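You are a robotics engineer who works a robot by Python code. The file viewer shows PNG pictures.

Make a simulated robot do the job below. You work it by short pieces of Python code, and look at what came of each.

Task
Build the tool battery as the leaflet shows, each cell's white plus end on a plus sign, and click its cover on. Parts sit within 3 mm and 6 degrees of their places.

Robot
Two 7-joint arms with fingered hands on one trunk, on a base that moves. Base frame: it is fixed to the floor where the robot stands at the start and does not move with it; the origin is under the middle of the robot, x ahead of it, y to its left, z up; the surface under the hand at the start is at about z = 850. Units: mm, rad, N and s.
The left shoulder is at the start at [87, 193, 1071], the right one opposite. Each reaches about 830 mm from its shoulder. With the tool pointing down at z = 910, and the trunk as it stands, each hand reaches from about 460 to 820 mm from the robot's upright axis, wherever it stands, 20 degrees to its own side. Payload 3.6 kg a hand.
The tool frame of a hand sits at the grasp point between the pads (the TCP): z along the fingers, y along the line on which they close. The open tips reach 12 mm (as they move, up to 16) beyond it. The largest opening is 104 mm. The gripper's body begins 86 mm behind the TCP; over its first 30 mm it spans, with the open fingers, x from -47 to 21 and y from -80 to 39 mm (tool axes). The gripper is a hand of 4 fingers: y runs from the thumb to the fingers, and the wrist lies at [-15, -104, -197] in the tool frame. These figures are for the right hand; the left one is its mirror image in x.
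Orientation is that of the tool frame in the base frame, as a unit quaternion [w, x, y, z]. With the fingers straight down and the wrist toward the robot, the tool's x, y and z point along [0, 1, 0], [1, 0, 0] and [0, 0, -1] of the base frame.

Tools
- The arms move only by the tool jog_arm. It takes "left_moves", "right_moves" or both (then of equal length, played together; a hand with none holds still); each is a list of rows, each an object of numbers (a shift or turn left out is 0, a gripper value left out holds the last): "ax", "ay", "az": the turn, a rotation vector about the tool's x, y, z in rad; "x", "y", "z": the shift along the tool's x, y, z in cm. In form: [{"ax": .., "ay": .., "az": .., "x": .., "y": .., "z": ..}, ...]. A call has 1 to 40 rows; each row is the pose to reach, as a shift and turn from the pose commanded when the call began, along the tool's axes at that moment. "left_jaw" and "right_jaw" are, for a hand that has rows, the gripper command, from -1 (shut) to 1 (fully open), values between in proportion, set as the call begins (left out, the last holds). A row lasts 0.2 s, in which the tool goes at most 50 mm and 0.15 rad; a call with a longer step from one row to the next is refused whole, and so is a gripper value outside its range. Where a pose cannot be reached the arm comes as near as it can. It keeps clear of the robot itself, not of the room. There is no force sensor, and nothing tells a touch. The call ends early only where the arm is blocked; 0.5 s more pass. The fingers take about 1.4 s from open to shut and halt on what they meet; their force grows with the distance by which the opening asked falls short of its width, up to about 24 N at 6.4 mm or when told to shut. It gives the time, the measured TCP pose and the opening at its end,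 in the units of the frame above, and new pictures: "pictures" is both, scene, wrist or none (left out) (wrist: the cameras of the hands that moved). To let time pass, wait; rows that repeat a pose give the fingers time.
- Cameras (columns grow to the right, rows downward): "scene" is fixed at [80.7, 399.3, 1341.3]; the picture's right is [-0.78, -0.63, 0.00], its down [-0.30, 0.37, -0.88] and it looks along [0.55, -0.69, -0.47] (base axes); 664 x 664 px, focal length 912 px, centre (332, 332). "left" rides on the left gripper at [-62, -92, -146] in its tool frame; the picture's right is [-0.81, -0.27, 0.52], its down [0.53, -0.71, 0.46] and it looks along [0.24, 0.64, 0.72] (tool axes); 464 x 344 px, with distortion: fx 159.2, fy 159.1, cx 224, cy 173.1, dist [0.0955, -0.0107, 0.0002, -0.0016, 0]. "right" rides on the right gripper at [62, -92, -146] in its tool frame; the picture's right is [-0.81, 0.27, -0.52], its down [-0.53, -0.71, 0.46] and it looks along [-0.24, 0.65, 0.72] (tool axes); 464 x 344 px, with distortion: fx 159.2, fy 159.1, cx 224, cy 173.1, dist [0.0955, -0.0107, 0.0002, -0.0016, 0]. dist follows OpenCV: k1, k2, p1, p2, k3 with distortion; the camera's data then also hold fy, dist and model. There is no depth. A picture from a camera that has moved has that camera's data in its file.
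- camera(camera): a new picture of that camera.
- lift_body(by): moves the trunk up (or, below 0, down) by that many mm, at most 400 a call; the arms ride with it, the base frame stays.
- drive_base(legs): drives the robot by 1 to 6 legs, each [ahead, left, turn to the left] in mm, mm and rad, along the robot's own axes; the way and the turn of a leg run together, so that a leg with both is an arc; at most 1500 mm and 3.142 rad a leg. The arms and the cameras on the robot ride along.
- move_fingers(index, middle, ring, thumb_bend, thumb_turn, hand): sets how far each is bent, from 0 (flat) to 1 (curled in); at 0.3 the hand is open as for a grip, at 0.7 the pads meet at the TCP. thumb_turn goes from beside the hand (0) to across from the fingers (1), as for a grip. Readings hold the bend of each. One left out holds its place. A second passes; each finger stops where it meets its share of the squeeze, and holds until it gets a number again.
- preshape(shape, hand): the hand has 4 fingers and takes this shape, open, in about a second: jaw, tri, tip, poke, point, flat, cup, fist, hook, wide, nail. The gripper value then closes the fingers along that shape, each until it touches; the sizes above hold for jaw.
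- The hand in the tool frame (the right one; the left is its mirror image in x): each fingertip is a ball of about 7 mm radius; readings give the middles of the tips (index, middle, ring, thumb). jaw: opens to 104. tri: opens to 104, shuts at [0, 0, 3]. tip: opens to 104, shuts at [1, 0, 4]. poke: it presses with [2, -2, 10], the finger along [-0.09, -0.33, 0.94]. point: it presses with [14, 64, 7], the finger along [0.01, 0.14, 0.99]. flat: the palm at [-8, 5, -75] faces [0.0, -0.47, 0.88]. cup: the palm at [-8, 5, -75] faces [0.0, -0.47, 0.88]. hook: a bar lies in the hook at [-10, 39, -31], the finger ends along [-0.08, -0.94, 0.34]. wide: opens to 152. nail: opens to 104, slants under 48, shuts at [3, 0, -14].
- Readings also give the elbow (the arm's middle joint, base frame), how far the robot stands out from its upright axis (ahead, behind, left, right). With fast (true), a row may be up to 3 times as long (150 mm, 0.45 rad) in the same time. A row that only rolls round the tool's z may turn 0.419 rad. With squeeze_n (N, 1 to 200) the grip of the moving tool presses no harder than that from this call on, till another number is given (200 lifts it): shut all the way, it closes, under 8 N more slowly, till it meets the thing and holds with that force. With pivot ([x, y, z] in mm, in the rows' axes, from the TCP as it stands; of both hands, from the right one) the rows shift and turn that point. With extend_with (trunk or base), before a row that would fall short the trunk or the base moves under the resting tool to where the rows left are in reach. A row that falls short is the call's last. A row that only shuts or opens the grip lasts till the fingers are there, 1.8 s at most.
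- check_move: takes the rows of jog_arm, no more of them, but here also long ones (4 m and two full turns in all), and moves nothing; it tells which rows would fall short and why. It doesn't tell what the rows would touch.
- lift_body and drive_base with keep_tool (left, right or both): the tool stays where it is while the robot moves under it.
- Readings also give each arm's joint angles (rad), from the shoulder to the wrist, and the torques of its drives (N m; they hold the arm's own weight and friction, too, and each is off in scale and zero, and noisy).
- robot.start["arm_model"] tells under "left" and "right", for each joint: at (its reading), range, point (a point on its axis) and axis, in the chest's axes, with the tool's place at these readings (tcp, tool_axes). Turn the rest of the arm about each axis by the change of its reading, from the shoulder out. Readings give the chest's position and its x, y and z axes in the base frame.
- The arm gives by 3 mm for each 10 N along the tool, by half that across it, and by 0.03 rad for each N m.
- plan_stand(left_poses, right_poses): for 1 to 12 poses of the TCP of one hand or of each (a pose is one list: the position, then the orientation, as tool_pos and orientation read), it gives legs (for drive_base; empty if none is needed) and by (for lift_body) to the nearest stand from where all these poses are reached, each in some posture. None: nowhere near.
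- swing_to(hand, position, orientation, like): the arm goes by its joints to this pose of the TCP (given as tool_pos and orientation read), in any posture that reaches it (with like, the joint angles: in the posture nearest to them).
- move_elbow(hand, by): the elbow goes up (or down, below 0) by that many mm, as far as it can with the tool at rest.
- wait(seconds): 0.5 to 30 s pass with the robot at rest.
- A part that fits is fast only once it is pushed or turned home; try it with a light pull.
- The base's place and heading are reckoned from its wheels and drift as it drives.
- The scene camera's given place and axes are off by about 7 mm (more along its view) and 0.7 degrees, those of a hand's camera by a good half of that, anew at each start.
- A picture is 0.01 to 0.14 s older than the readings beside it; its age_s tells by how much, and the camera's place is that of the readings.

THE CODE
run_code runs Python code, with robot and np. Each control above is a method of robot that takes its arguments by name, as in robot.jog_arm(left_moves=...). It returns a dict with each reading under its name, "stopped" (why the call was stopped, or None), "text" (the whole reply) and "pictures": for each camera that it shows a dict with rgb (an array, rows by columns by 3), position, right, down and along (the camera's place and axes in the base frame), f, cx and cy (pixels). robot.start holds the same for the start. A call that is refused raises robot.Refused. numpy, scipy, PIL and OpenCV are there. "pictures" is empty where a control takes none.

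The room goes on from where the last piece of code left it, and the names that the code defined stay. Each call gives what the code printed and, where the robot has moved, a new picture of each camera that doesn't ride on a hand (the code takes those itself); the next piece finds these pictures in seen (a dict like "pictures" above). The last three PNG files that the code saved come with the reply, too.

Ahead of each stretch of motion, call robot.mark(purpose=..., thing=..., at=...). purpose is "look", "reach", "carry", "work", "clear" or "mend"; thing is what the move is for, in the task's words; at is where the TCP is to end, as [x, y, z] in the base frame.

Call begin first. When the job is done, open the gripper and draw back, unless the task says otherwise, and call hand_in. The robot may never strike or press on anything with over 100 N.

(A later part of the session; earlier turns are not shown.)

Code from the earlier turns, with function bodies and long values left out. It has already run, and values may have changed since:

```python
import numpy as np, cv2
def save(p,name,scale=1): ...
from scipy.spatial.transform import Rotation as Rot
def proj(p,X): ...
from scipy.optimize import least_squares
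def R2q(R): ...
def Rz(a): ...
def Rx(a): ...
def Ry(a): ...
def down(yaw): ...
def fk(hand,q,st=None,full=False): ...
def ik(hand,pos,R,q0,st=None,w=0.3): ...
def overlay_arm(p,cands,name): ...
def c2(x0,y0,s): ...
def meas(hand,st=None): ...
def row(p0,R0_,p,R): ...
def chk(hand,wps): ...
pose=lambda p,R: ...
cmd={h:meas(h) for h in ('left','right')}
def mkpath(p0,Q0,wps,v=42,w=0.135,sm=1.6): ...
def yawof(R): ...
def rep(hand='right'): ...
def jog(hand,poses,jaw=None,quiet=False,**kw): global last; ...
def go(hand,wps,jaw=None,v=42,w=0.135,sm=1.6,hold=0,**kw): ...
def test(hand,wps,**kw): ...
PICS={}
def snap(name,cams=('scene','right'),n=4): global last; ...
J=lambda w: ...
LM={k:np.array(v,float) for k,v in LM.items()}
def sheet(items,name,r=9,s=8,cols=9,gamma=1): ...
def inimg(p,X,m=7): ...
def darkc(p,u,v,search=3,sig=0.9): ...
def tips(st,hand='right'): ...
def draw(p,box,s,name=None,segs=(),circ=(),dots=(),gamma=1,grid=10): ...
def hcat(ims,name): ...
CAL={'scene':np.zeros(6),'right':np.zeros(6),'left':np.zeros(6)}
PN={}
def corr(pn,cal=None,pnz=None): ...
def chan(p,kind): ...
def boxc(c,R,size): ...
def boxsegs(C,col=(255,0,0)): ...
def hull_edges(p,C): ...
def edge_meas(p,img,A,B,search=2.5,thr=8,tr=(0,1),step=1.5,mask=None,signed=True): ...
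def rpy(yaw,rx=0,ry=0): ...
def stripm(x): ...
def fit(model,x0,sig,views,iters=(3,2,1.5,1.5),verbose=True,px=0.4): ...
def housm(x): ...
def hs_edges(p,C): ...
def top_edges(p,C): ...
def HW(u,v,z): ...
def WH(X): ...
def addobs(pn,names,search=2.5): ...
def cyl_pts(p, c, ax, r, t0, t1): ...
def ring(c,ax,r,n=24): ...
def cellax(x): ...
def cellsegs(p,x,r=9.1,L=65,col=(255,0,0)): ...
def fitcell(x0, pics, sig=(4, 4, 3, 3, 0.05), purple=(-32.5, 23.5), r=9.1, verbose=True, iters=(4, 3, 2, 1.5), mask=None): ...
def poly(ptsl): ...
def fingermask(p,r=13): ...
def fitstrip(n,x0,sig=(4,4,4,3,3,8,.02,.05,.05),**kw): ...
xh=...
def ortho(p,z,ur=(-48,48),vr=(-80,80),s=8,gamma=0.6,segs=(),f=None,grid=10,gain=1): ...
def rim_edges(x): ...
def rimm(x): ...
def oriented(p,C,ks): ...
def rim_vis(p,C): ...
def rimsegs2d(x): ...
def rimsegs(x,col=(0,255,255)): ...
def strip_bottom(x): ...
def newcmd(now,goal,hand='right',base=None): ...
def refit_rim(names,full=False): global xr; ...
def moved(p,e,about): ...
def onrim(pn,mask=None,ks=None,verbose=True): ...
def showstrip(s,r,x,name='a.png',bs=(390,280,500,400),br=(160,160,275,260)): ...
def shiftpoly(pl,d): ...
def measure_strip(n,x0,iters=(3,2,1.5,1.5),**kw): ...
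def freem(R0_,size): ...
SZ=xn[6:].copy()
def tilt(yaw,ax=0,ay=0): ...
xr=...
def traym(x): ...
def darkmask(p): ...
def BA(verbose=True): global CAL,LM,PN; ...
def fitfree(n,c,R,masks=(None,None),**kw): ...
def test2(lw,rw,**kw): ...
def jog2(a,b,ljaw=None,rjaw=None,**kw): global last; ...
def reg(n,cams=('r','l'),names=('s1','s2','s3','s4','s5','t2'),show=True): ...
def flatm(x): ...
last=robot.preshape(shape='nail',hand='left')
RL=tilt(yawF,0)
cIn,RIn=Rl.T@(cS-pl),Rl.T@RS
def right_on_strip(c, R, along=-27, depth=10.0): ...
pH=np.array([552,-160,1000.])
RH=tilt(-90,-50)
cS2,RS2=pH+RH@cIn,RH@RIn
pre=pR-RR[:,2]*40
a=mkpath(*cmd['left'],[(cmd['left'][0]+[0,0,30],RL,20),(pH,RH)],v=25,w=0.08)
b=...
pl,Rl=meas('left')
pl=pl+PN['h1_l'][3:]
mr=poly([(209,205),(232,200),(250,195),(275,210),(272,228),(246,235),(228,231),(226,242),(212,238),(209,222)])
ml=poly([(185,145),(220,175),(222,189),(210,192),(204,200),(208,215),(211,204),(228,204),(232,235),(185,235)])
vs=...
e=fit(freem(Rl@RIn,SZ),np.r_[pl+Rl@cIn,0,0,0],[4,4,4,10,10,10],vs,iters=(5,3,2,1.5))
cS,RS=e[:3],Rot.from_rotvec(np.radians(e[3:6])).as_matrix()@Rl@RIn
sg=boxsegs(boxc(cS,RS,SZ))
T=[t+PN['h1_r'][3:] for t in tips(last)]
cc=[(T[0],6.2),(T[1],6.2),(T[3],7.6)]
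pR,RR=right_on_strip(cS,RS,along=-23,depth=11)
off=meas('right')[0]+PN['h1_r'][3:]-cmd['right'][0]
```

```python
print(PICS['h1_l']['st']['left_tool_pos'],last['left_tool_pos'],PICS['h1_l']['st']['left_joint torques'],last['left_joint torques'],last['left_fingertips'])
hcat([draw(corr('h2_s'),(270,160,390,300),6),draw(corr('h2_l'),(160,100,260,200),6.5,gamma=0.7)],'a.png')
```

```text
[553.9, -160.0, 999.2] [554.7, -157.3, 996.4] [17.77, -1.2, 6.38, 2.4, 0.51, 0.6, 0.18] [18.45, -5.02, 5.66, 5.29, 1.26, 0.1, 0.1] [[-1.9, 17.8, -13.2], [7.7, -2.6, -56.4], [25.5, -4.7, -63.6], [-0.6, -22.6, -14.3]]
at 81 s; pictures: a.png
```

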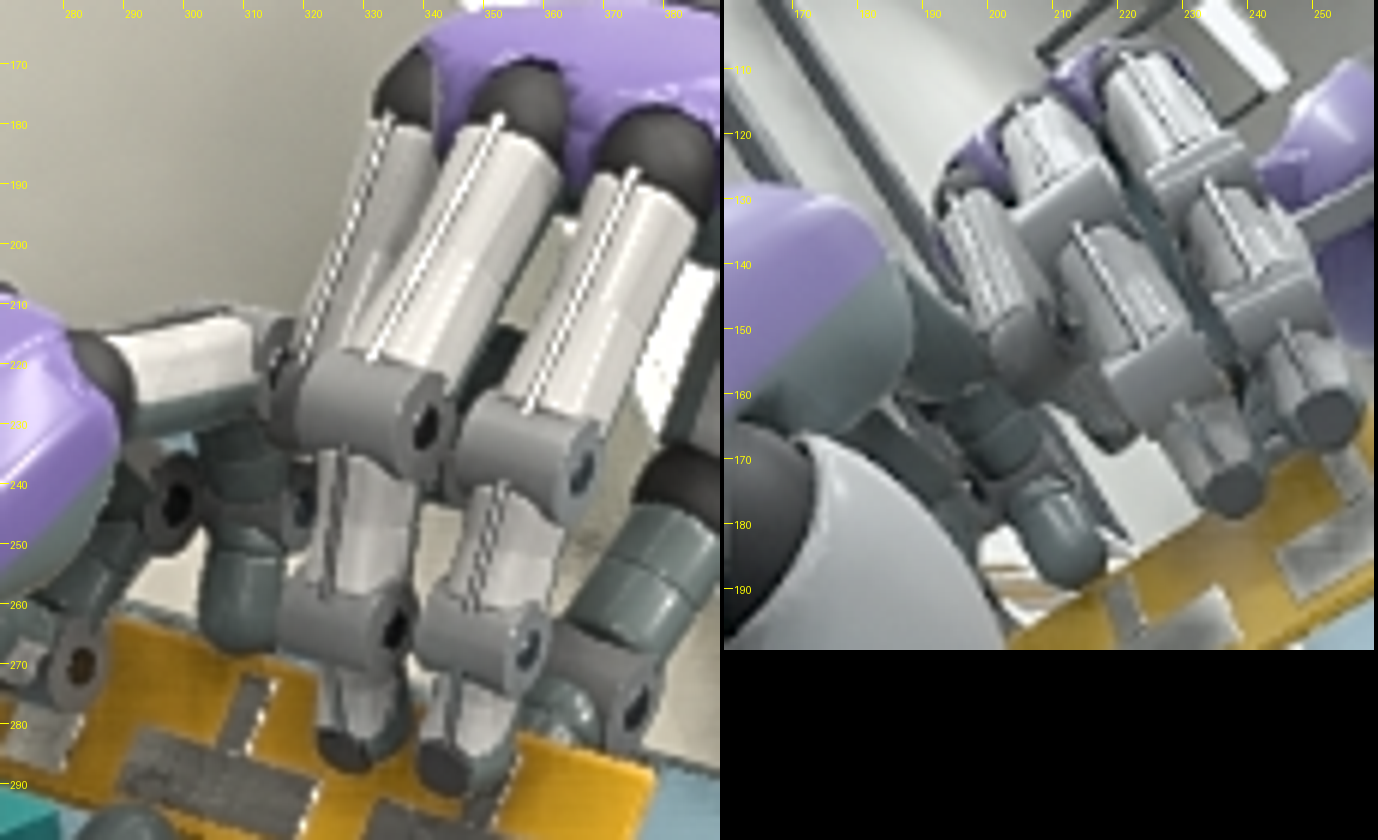

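```python
p0,Q0=cmd['right']
go('right',[(p0-RS[:,1]*11,Q0)],v=6,sm=1)
print(last['left_tool_pos'],last['left_joint torques'],last['left_fingertips'])
snap('h3',('scene','right','left'),n=2)
hcat([draw(corr('h3_s'),(260,200,400,335),3.3,segs=sg),draw(corr('h3_r'),(175,160,275,255),4.5),draw(corr('h3_l'),(190,125,295,230),4.3)],'a.png')
for i in(0,1,3): print((RS.T@(tips(last)[i]+PN['h1_r'][3:]-cS)).round(1))
```

```text
t=82.3 stop=None pos=[ 501.3 -158.2 1009.2] err=[ 0.1  0.7 -0.7] roterr=[ 0.08  0.07 -0.02] yaw=91.4 w=12.4
  q [1.721, 1.012, -0.85, 1.534, 2.559, -1.314, -1.157] tq [13.26, 5.36, 6.24, 3.14, 0.79, 0.17, 0.06] elb [263.6, -442.8, 1008.5] chest [71.2, 0.1, 1082.6]
  tips [[8.8, 13.5, 3.9], [-8.4, 13.7, 3.6], [-24.6, -6.4, -54.7], [0.0, -15.3, 2.6]] [0.64, 0.64, 0.94, 0.66, 1.0]
[553.1, -160.1, 998.3] [17.67, -0.02, 6.25, 3.01, 0.42, 0.65, 0.16] [[-1.9, 17.8, -13.2], [7.7, -2.6, -56.4], [25.0, -5.4, -63.9], [-0.6, -20.7, -13.6]]
[-13.9 -42.3   2.8]
[-14.  -25.1   3.1]
[ 14.9 -33.6   4. ]
at 82 s; pictures: scene, a.png
```

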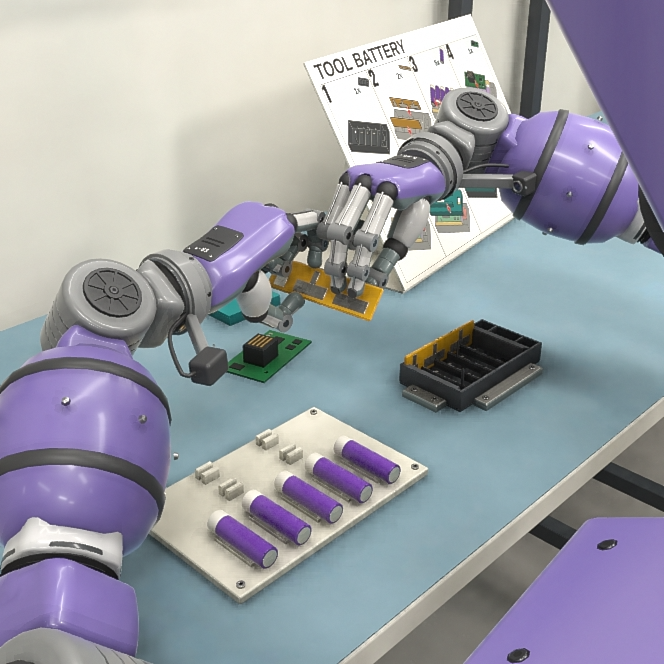

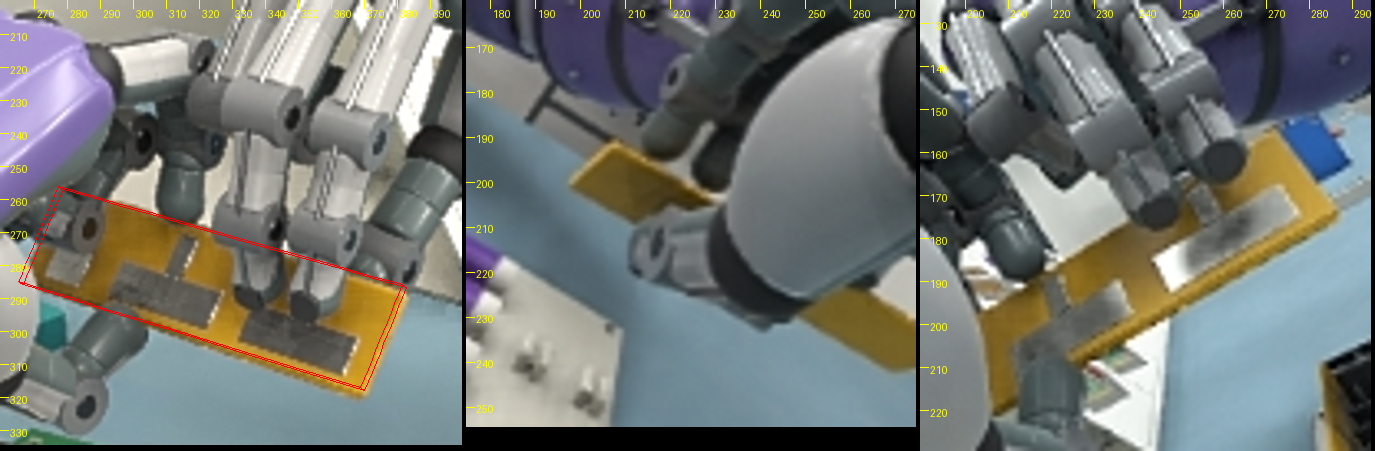

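```python
p0,Q0=cmd['right']
jog('right',[(p0+Q0[:,2]*1.2,Q0)]*5,jaw=-1,squeeze_n=6)
snap('h4',('scene','right','left'),n=2)
hcat([draw(corr('h4_s'),(260,200,400,335),3.3,segs=sg),draw(corr('h4_r'),(175,160,275,255),4.5),draw(corr('h4_l'),(190,125,295,230),4.3)],'a.png')
print(last['left_fingertips'])
```

```text
t=83.8 stop=None pos=[ 503.  -158.3 1009.5] err=[ 1.8 -0.2  0.5] roterr=[ 0.08  0.07 -0.02] yaw=91.4 w=0.1
  q [1.719, 1.011, -0.85, 1.532, 2.557, -1.314, -1.159] tq [13.62, 5.27, 6.44, 2.99, 0.63, 0.33, 0.09] elb [263.1, -446.3, 1010.7] chest [71.2, 0.1, 1082.6]
  tips [[9.1, 6.9, 3.7], [-9.2, 7.1, 3.8], [-25.1, -5.8, -60.9], [0.2, -7.2, 3.0]] [0.69, 0.7, 0.99, 0.7, 1.0]
[[-2.9, 18.4, -13.5], [8.3, -3.4, -53.7], [25.0, -5.8, -61.1], [-0.4, -21.3, -14.5]]
at 84 s; pictures: scene, a.png
```

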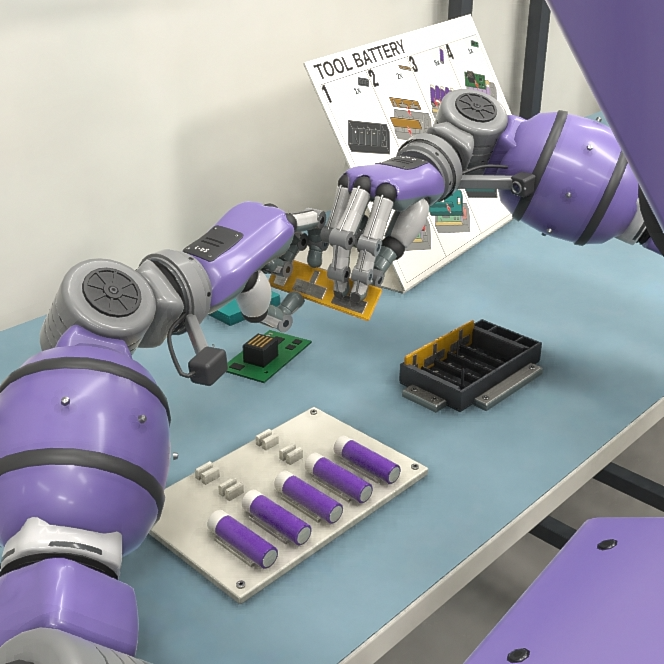

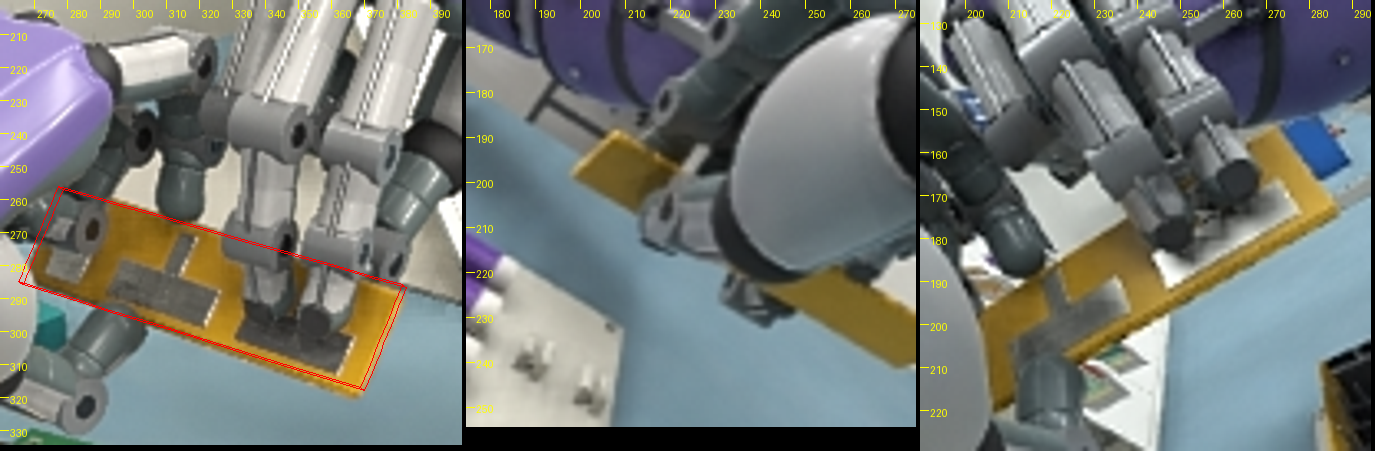

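```python
p0,Q0=cmd['left']
robot.mark(purpose='clear',thing='fallen contact strip',at=[535,-110,1010])
ps=[(p0,Q0)]*2+mkpath(p0,Q0,[(p0-Q0[:,2]*40,Q0,20),([535,-90,1030],tilt(-80,-25))])
jog('left',ps,jaw=J(44));rep('right')
snap('h5',('scene','right','left'),n=3)
reg('h5',names={'l':('t2','t3'),'r':('t2','t3','t1')},show=False)
mr=poly([(211,201),(228,197),(232,185),(275,195),(256,219),(244,224),(228,220),(211,216)])
vs=[(corr('h5_r'),'orange',hull_edges,12,mr),(corr('h5_l'),'orange',hull_edges,12),(corr('h5_s'),'orange',hull_edges,12,poly([(325,250),(385,250),(380,290),(328,285)]))]
e=fit(freem(RS,SZ),np.r_[cS+[0,0,-1],0,0,0],[4,4,4,10,10,10],vs,iters=(6,4,3,2,1.5))
cS,RS=e[:3],Rot.from_rotvec(np.radians(e[3:6])).as_matrix()@RS
pr,Rr_=meas('right');pr=pr+PN['h5_r'][3:];cInR,RInR=Rr_.T@(cS-pr),Rr_.T@RS;print(cInR.round(1),RInR.round(3))
sg=boxsegs(boxc(cS,RS,SZ));u,v=proj(corr('h5_l'),cS)[0].astype(int)
hcat([draw(corr('h5_s'),(260,200,400,335),3.3,segs=sg),draw(corr('h5_r'),(185,160,305,260),4,segs=sg),draw(corr('h5_l'),(u-50,v-50,u+50,v+50),4.3,segs=sg)],'a.png')
```

```text
t=87.0 stop=None pos=[ 535.8  -91.1 1029.9] err=[ 0.8 -1.1 -0.1] roterr=[-0.15 -0.23  0.16] yaw=-79.9 w=43.9
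  q [2.061, 0.48, -1.115, 1.634, 1.796, -0.934, -0.319] tq [16.37, 1.14, 8.21, 0.04, 0.2, 0.9, 0.06] elb [374.1, 313.3, 1052.2] chest [69.7, 1.8, 1081.2]
  tips [[-0.7, 29.2, -14.8], [8.1, -3.6, -46.9], [25.3, -6.5, -56.0], [-1.4, -29.8, -14.5]] [0.63, 0.93, 0.95, 0.41, 1.0]
t=87.0 stop=None pos=[ 503.1 -158.3 1009.4] err=[ 1.9 -0.2  0.4] roterr=[ 0.08  0.07 -0.02] yaw=91.4 w=0.1
  q [1.724, 1.011, -0.848, 1.532, 2.557, -1.314, -1.155] tq [14.12, 5.29, 6.3, 2.93, 0.75, 0.19, 0.1] elb [263.2, -443.1, 1007.9] chest [69.7, 1.8, 1081.2]
  tips [[9.1, 6.9, 3.7], [-8.3, 7.1, 4.6], [-24.7, -3.4, -65.6], [0.2, -7.2, 3.0]] [0.69, 0.7, 1.0, 0.7, 1.0]
rms 0.152 {('p1_s', 's4'): [0.8, -0.6], ('p7_r', 't2'): [0.0, -1.1], ('p8_r', 's1'): [-0.2, -0.8]}
{'h5_r': array([-0.3,  0. , -0.2]), 'h5_l': array([ 0.5, -0.4,  0.1])}
x [534.12, -151.66, 1002.48, -2.71, 0.18, -2.83]
  sd [0.07, 0.08, 0.04, 0.29, 0.06, 0.08] n/med [(91, 0.13), (101, 0.45), (146, 0.15)]
[-31.7   0.    8.3] [[ 0.041 -0.999  0.028]
 [-0.998 -0.039  0.048]
 [-0.047 -0.03  -0.998]]
at 87 s; pictures: scene, a.png
```

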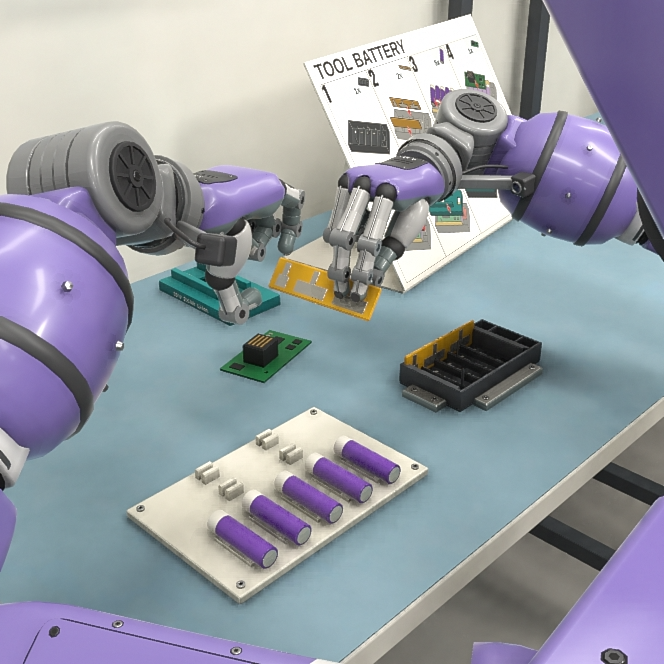

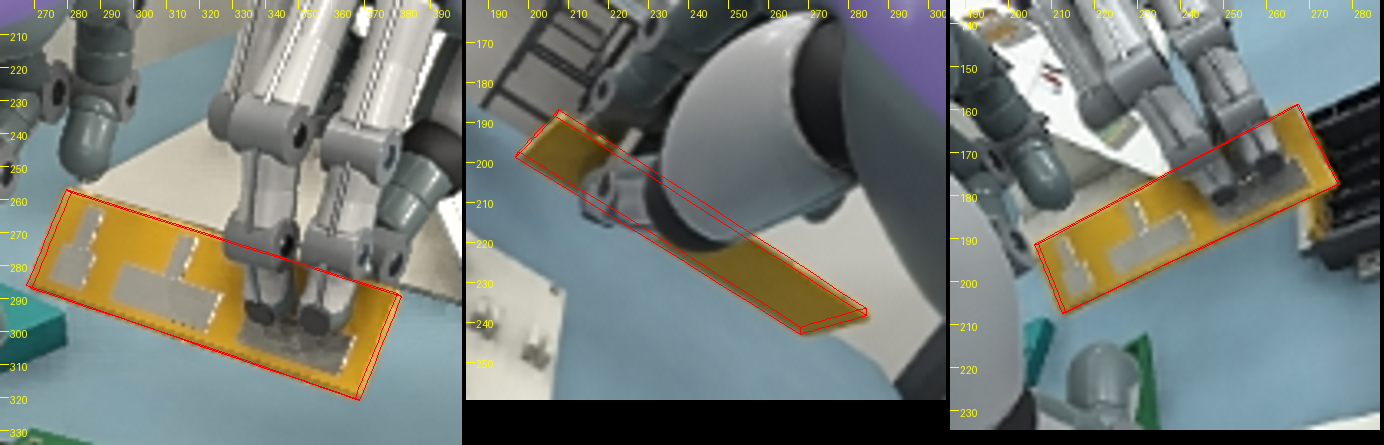

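```python
xr=fit(rimm,xr+np.r_[1,0,-1,0,[0]*11],[1.5,1.5,1.5,1]+[.01]*11,[(corr(n),'gray',rim_vis,4) for n in('p5_r','p11_r','p0_r','p2_r')]+[(corr('q1_l'),'gray',lambda p,C:oriented(p,C,[4,5,6,7,8,9,10]),4)],iters=(2,1.3,1.2));xh[:4]=xr[:4];VS=(xr[8]+xr[11])/2;ZR=xr[2]
Rg=rpy(xh[3]+180);cg=HW(-34.4,VS,ZR+6+SZ[2]/2)
Rt=Rg@RInR.T;pt=cg-Rt@cInR;print(pt,yawof(Rt))
Rm=Rot.from_matrix([cmd['right'][1],Rt]).mean(weights=[0.08,0.92]).as_matrix()
wp=[(pt+[5,8,35],Rm),(pt,Rt,12)];test('right',wp)
robot.mark(purpose='carry',thing='first contact strip',at=(pt-[0,0,16]).tolist())
go('right',wp,w=0.115)
snap('h6',('scene','right','left'),n=4)
x0=np.r_[cg+[0,0,SZ[2]/2],xh[3],0,0,SZ];sg=boxsegs(stripm(x0))+rimsegs(xr)
u,v=proj(corr('h6_l'),cg)[0].astype(int)
hcat([draw(corr('h6_s'),(440,310,560,415),5.5,segs=sg,gamma=0.7),draw(corr('h6_r'),(175,155,310,265),5.3,segs=sg,gamma=0.7)],'a.png')
draw(corr('h6_l'),(u-50,v-45,u+50,v+45),8,'b.png',segs=sg,gamma=0.7)
```

```text
x [483.77, -335.65, 874.39, -5.4, 38.87, 36.99, 31.98, 69.7, 67.05, 63.88, -44.07, -47.18, -50.43, -67.93, -67.82]
  sd [0.02, 0.04, 0.05, 0.02, 0.01, 0.01, 0.01, 0.01, 0.01, 0.01, 0.01, 0.01, 0.01, 0.01, 0.01] n/med [(449, 0.2), (463, 0.17), (257, 0.33), (156, 0.26), (277, 0.22)]
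[ 451.68618463 -291.13271353  903.83494073] -3.1310801663765258
17 rows: every row is in reach
t=91.3 stop=None pos=[ 450.7 -292.3  905.5] err=[-1.  -1.2  1.7] roterr=[ 0.06 -0.1   0.09] yaw=-3.0 w=0.1
  q [1.625, 1.531, -0.913, 2.388, 1.094, -1.223, 0.986] tq [7.36, 6.99, 6.35, 1.33, -0.73, 0.35, 0.06] elb [124.4, -503.9, 1067.4] chest [69.7, 1.8, 1081.2]
  tips [[7.5, 6.8, 4.1], [-8.3, 7.1, 4.6], [-24.7, -3.4, -65.6], [0.2, -7.2, 3.0]] [0.7, 0.7, 1.0, 0.7, 1.0]
at 91 s; pictures: scene, a.png, b.png
```

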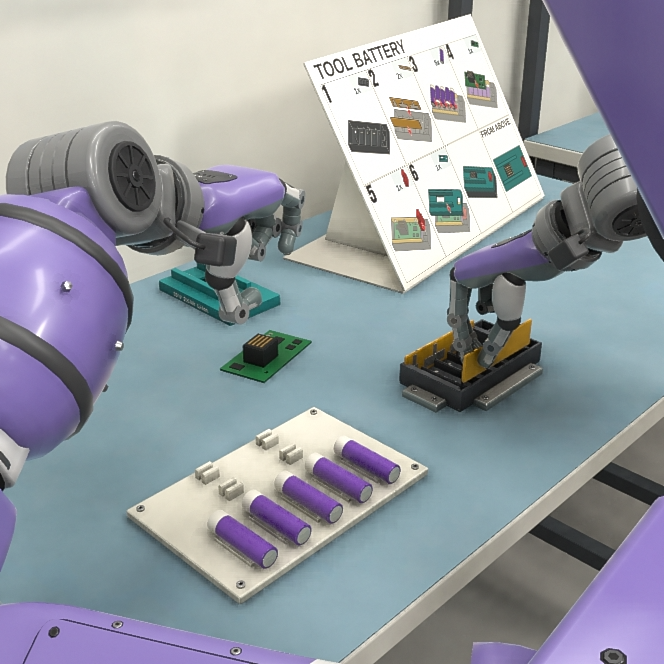

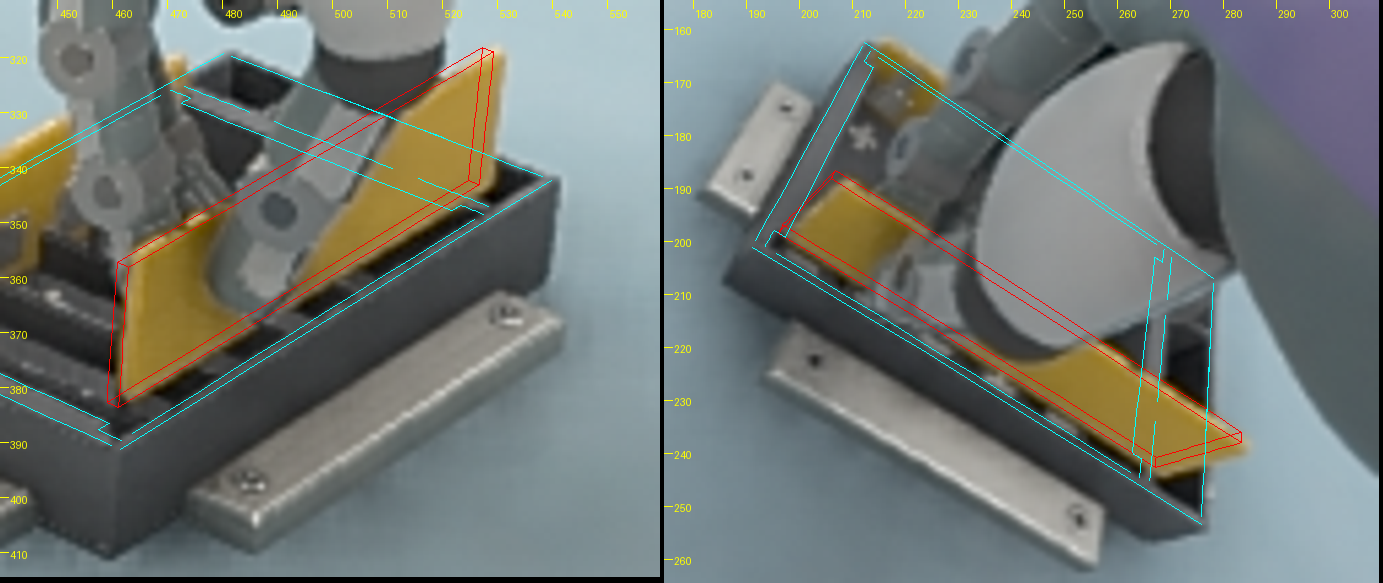

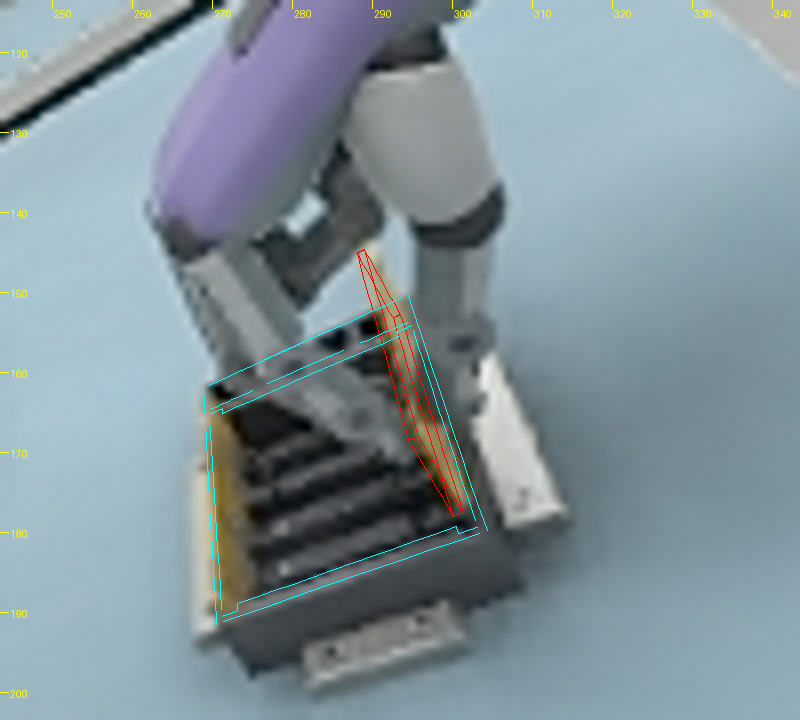

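```python
def register(pn,names):
    it=[];p=corr(pn)
    for k in names:
        uv=inimg(p,LM[k],5)
        if uv is None: continue
        px=np.linalg.norm(proj(p,LM[k]+[1,0,0])[0]-uv)+np.linalg.norm(proj(p,LM[k]+[0,1,0])[0]-uv)
        it.append((k,darkc(PICS[pn],*uv,search=3.5,sig=max(0.9,0.55*px))))
    d=np.radians
    def f(e):
        c=corr(pn,CAL,{pn:e});return np.r_[((proj(c,[LM[k] for k,_ in it])-[u for _,u in it])/0.25).ravel(),e/[d(.13),d(.13),d(.13),.8,.8,.5]]
    s=least_squares(f,np.zeros(6),x_scale=[.002]*3+[1]*3);PN[pn]=s.x
    print(pn,s.x[3:].round(1),'res',(s.fun[:-6]*0.25).round(1).tolist());return corr(pn)
SC=onrim('p5_s')
def scene_h(n): o=dict(SC);o['rgb']=PICS[n+'_s']['rgb'];o['st']=PICS[n+'_s']['st'];return o
def fingers_mask(p,hand='right',grow=1.5):
    T=tips(p['st'],hand);pp,R=meas(hand,p['st']);bl=[]
    for i,r,sy in((0,6.5,1),(1,6.5,1),(3,8,-1)):
        for t in np.linspace(0,1,8): bl.append((T[i]+R@[0,sy*28*t,-42*t],r+4*t))
    for t in np.linspace(0,1,5): bl.append((pp+R@[0,-36-4*t,-45-40*t],13+5*t))
    cs=[(proj(p,X)[0],(r+grow)*p['f']/((X-p['position'])@p['along'])) for X,r in bl]
    return lambda u: any(np.hypot(*(u-c))<rr for c,rr in cs)
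mrn=poly([(211,201),(222,197),(232,185),(275,195),(256,219),(246,224),(228,220),(211,216)])
def measure_near(n,x0,iters=(4,3,2,1.5)):
    s=scene_h(n);r=register(n+'_r',['s1','s2','s3','s4']);l=corr(n+'_l') if n!='h6' else register(n+'_l',['s1','s2','s3','t3','t2'])
    if n!='h6': PN[n+'_l']=PN['h6_l'];l=corr(n+'_l');l={**corr('h6_l'),'rgb':l['rgb'],'st':l['st']}
    fm=fingers_mask(s);far=poly([(400,340),(470,312),(478,322),(470,345),(420,372)])
    x=fit(stripm,x0,(4,4,4,3,3,8,.02,.05,.05),[(s,'orange',hull_edges,8,lambda u:fm(u) or far(u)),(r,'orange',hull_edges,8,mrn),(l,'orange',hull_edges,5)],iters=iters)
    sg=boxsegs(stripm(x))+rimsegs(xr)
    hcat([draw(s,(445,310,550,405),6,segs=sg,gamma=0.7),draw(r,(180,170,300,260),6,segs=sg,gamma=0.7)],'a.png')
    hcat([draw(s,(445,310,550,405),4.5,gamma=0.7),draw(r,(180,170,300,260),4.5,gamma=0.7),draw(l,(275,135,315,190),8,segs=sg,gamma=0.7)],'b.png')
    b,R=strip_bottom(x);print('bottom ends (u,v,z):',WH(b+R[:,1]*x[7]/2).round(2),WH(b-R[:,1]*x[7]/2).round(2),'lean',round(x[5],1),'slot v',xr[8].round(1),xr[11].round(1),'rim',round(ZR,1))
    return x
y6=measure_near('h6',x0+np.r_[-1,-2,1,[0]*6])
```

```text
x [-0.87, 0.74, 0.81, -0.03, -0.01, -0.07]
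  sd [0.2, 0.35, 0.22, 0.02, 0.02, 0.04] n/med [(423, 0.21)]
h6_r [-0.1  0.8 -0.3] res [0.1, 0.0, -0.1, -0.1, -0.0, 0.2, -0.1, -0.1]
h6_l [ 0.6 -1.3 -0.2] res [0.0, -0.8, -0.5, 2.4, 0.4, -0.1, 0.1, -0.4, -0.0, -0.8]
x [449.8, -324.61, 908.82, -5.66, 0.51, 0.98, 2.48, 113.57, 28.58]
  sd [0.14, 0.19, 0.18, 0.09, 0.15, 0.27, 0.02, 0.05, 0.05] n/med [(67, 0.12), (92, 0.12), (42, 0.36)]
bottom ends (u,v,z): [-35.08  64.83 880.75] [-35.6  -48.74 879.75] lean 1.0 slot v 67.1 -47.2 rim 874.4
at 91 s; pictures: a.png, b.png
```

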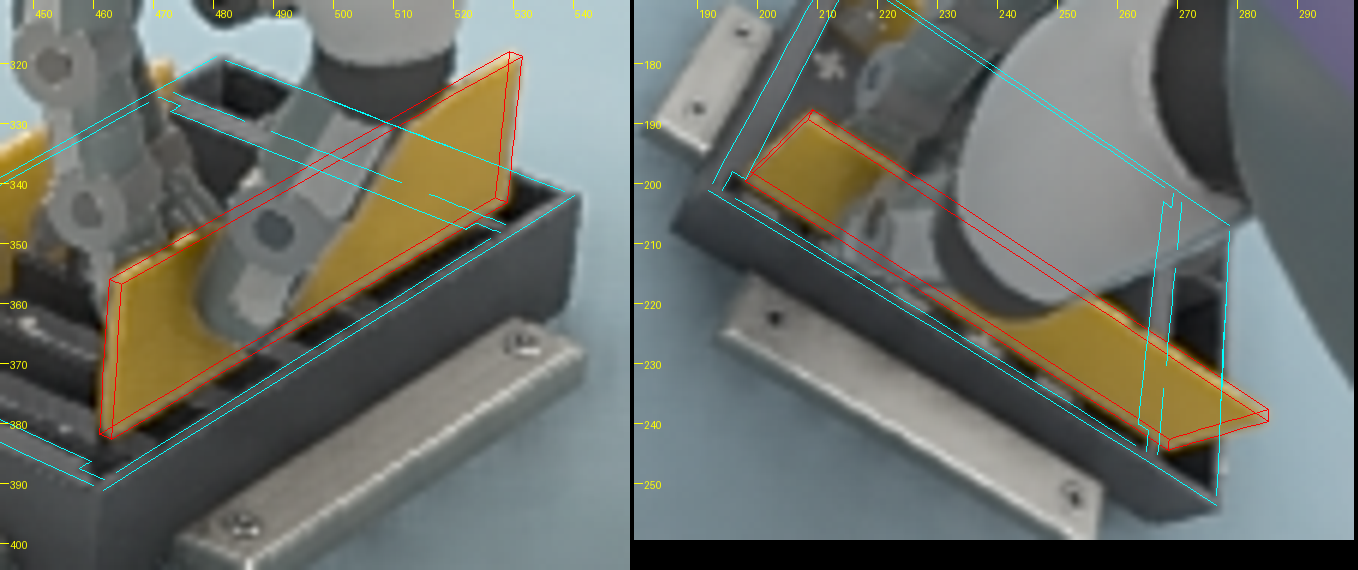

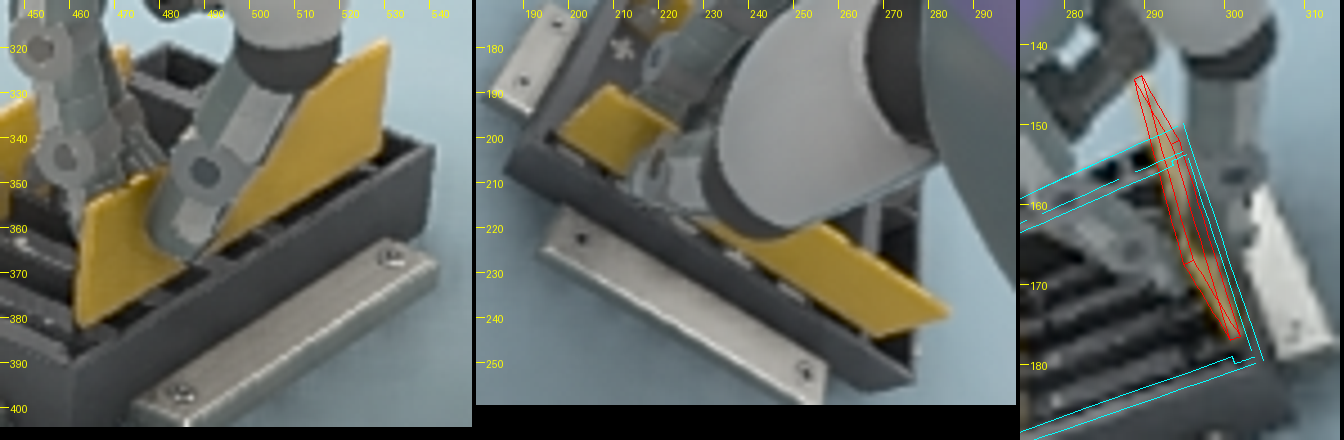

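```python
p,R=newcmd(strip_bottom(y6),(HW(-34.4,VS,ZR+1.6),rpy(xh[3],0,0.5)))
go('right',[(p,R)],v=2.5,sm=1)
snap('h7',('scene','right','left'),n=4)
y7=measure_near('h7',np.r_[HW(-34.2,VS,ZR+1.6+28.6),xh[3],0,0.5,SZ])
```

```text
t=92.4 stop=None pos=[ 452.3 -290.6  900.4] err=[-0.2 -1.5  1.1] roterr=[ 0.27  0.01 -0.02] yaw=-2.9 w=0.1
  q [1.614, 1.524, -0.92, 2.396, 1.063, -1.222, 1.0] tq [6.81, 6.82, 5.8, 1.57, -0.77, 0.34, 0.12] elb [129.3, -503.8, 1064.6] chest [69.6, 1.8, 1081.2]
  tips [[7.5, 6.8, 4.1], [-8.3, 7.1, 4.6], [-24.7, -3.4, -65.6], [0.2, -7.2, 3.0]] [0.7, 0.7, 1.0, 0.7, 1.0]
h7_r [1.4 0.6 0. ] res [0.1, -0.0, -0.1, 0.1, 0.0, -0.0, 0.0, -0.2]
x [450.26, -322.43, 905.06, -5.68, 0.11, -0.05, 2.48, 113.57, 28.57]
  sd [0.14, 0.18, 0.18, 0.09, 0.16, 0.27, 0.02, 0.05, 0.05] n/med [(63, 0.13), (92, 0.15), (46, 0.34)]
bottom ends (u,v,z): [-34.3   66.85 876.6 ] [-34.86 -46.72 876.38] lean -0.1 slot v 67.1 -47.2 rim 874.4
at 92 s; pictures: scene, a.png, b.png
```

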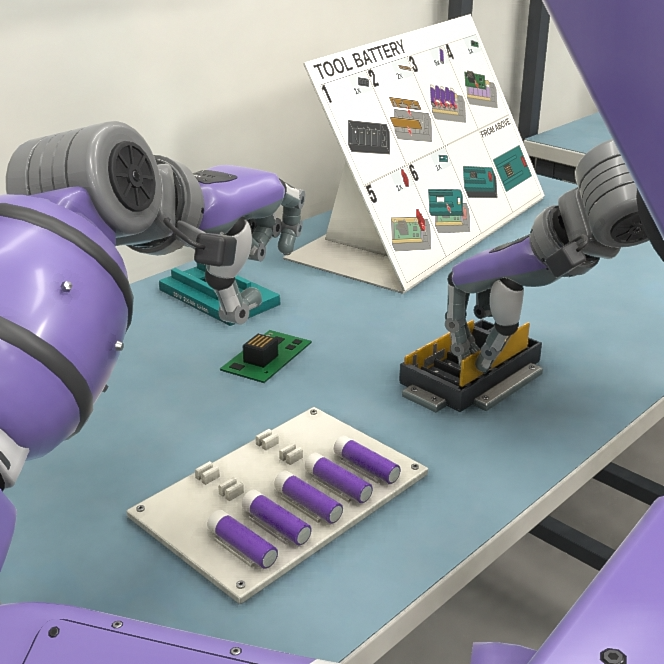

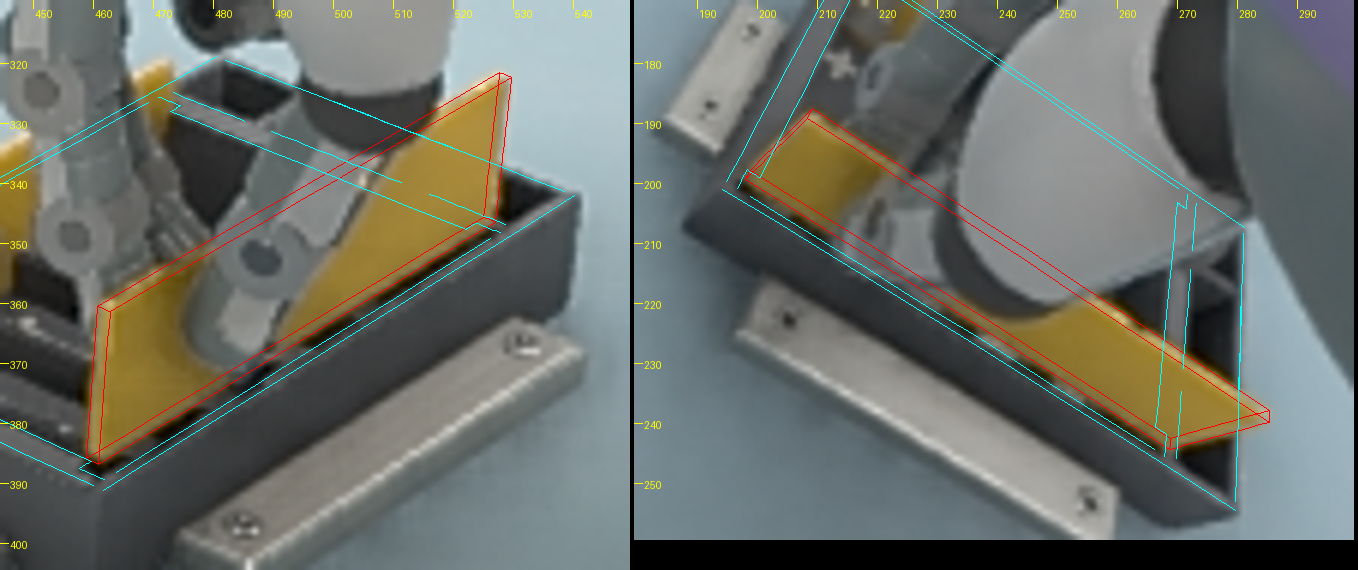

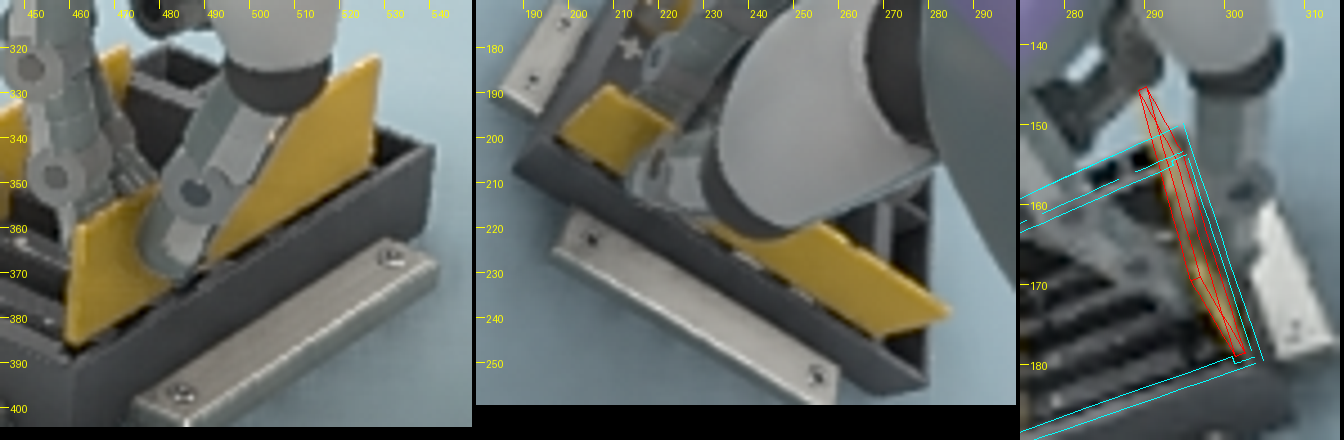

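```python
p0,Q0=cmd['right']
go('right',[(p0+[0,0,-5.5],Q0)],v=2,sm=1)
snap('h8',('scene','right','left'),n=4)
y8=measure_near('h8',y7+np.r_[0,0,-5.5,[0]*6])
```

```text
t=93.6 stop=None pos=[ 453.  -288.4  894.5] err=[0.5 0.7 0.7] roterr=[ 0.27  0.01 -0.02] yaw=-2.9 w=0.1
  q [1.602, 1.524, -0.929, 2.396, 1.045, -1.21, 1.009] tq [7.07, 6.82, 5.85, 1.41, -0.74, 0.27, 0.08] elb [128.7, -502.5, 1064.3] chest [69.7, 1.8, 1081.2]
  tips [[7.5, 6.8, 4.1], [-8.3, 7.1, 4.6], [-24.7, -3.4, -65.6], [0.2, -7.2, 3.0]] [0.7, 0.7, 1.0, 0.7, 1.0]
h8_r [ 0.2  0.7 -0.2] res [0.0, 0.1, -0.1, 0.2, -0.2, -0.0, 0.2, -0.3]
x [449.98, -322.2, 900.51, -5.79, -0.34, -1.46, 2.48, 113.57, 28.56]
  sd [0.15, 0.19, 0.2, 0.1, 0.17, 0.27, 0.02, 0.05, 0.05] n/med [(46, 0.16), (93, 0.16), (46, 0.39)]
bottom ends (u,v,z): [-33.79  66.82 871.62] [-34.57 -46.74 872.3 ] lean -1.5 slot v 67.1 -47.2 rim 874.4
at 94 s; pictures: scene, a.png, b.png
```

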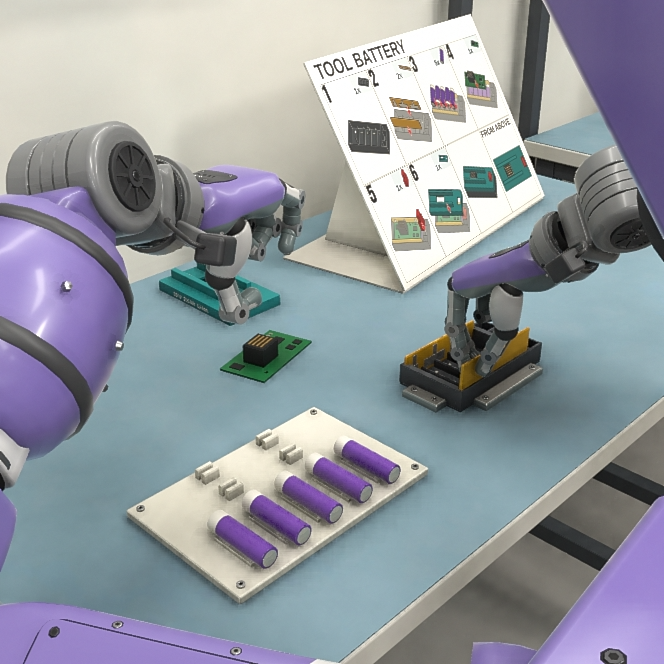

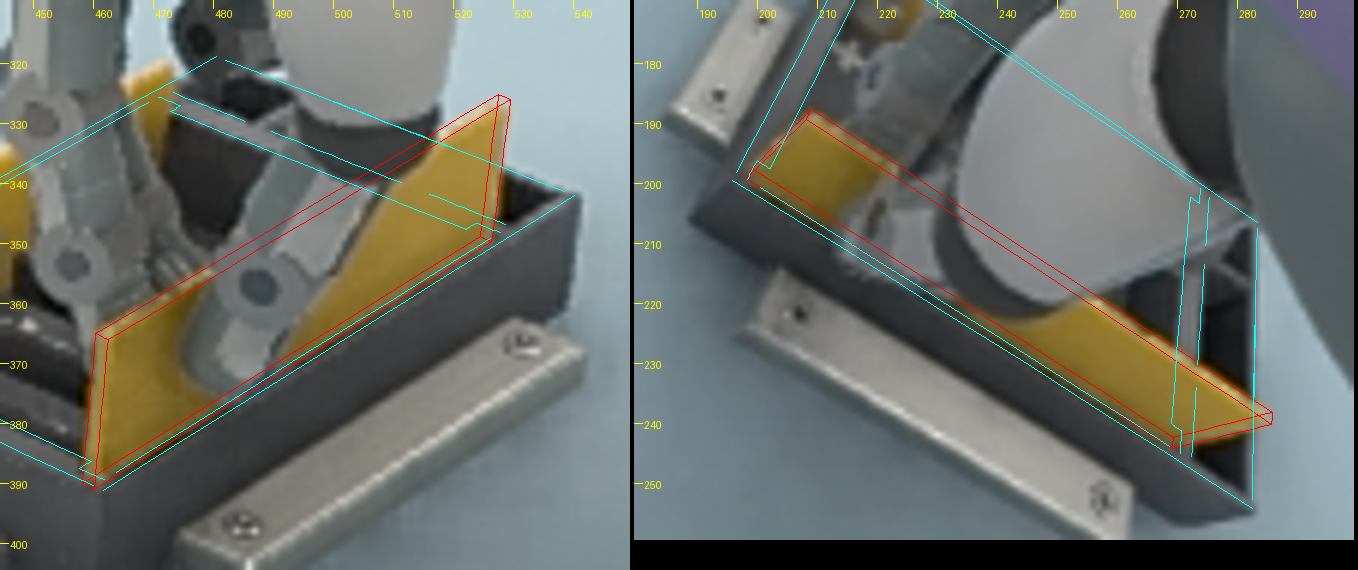

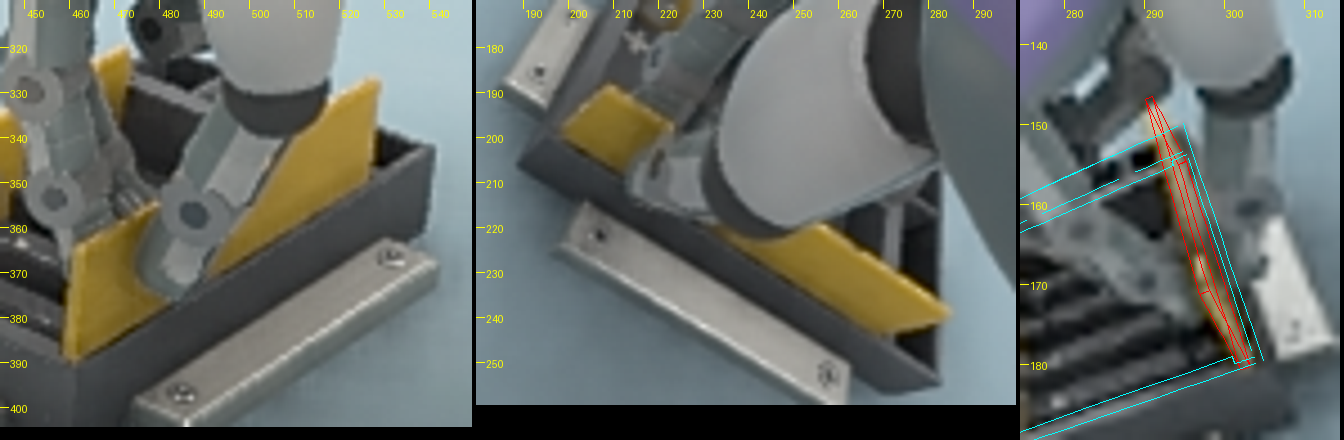

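```python
p0,Q0=cmd['right'];p=p0+[0,0,-7.5]
go('right',[(p,Q0)],v=3,sm=1)
robot.mark(purpose='clear',thing='first contact strip',at=(p+[0,0,22]).tolist())
jog('right',[(p,Q0)]*2+[(p+[0,0,4],Q0),(p+[0,0,12],Q0),(p+[0,0,22],Q0)],jaw=J(10))
snap('h9',('scene','right','left'),n=4)
y9=measure_near('h9',np.r_[y8[:2],ZR+8,y8[3],0,0,SZ])
```

```text
t=94.7 stop=None pos=[ 450.6 -288.1  887.2] err=[-1.9  1.   0.9] roterr=[ 0.27  0.01 -0.02] yaw=-2.9 w=0.1
  q [1.585, 1.525, -0.941, 2.402, 1.019, -1.196, 1.021] tq [6.68, 6.79, 5.71, 1.48, -0.54, 0.33, 0.06] elb [132.7, -500.3, 1059.7] chest [69.7, 1.8, 1081.2]
  tips [[9.2, 7.0, 4.8], [-8.3, 7.1, 4.6], [-24.7, -3.4, -65.6], [-1.0, -7.3, 2.9]] [0.69, 0.7, 1.0, 0.7, 1.0]
t=96.9 stop=None pos=[ 450.9 -289.1  908.6] err=[-1.6  0.   0.3] roterr=[ 0.19 -0.07 -0.02] yaw=-2.9 w=10.6
  q [1.627, 1.518, -0.892, 2.396, 1.093, -1.25, 0.991] tq [7.69, 6.22, 5.66, 0.91, -0.66, 0.18, -0.01] elb [129.9, -502.1, 1060.9] chest [69.6, 1.8, 1081.2]
  tips [[9.6, 12.6, 4.5], [-9.2, 12.1, 3.3], [-24.6, -7.3, -54.6], [0.4, -13.5, 2.7]] [0.67, 0.66, 0.95, 0.66, 1.0]
h9_r [ 0.6 -0.3  0. ] res [0.0, 0.3, 0.0, -0.1, -0.1, -0.1, 0.1, -0.1]
x [450.17, -323.08, 882.69, -5.59, -0.58, -3.98, 2.48, 113.57, 28.58]
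  sd [0.25, 0.34, 0.39, 0.16, 0.33, 0.7, 0.02, 0.05, 0.05] n/med [(28, 0.17), (37, 0.19), (40, 0.33)]
bottom ends (u,v,z): [-32.46  65.84 853.6 ] [-32.85 -47.72 854.76] lean -4.0 slot v 67.1 -47.2 rim 874.4
at 97 s; pictures: scene, a.png, b.png
```

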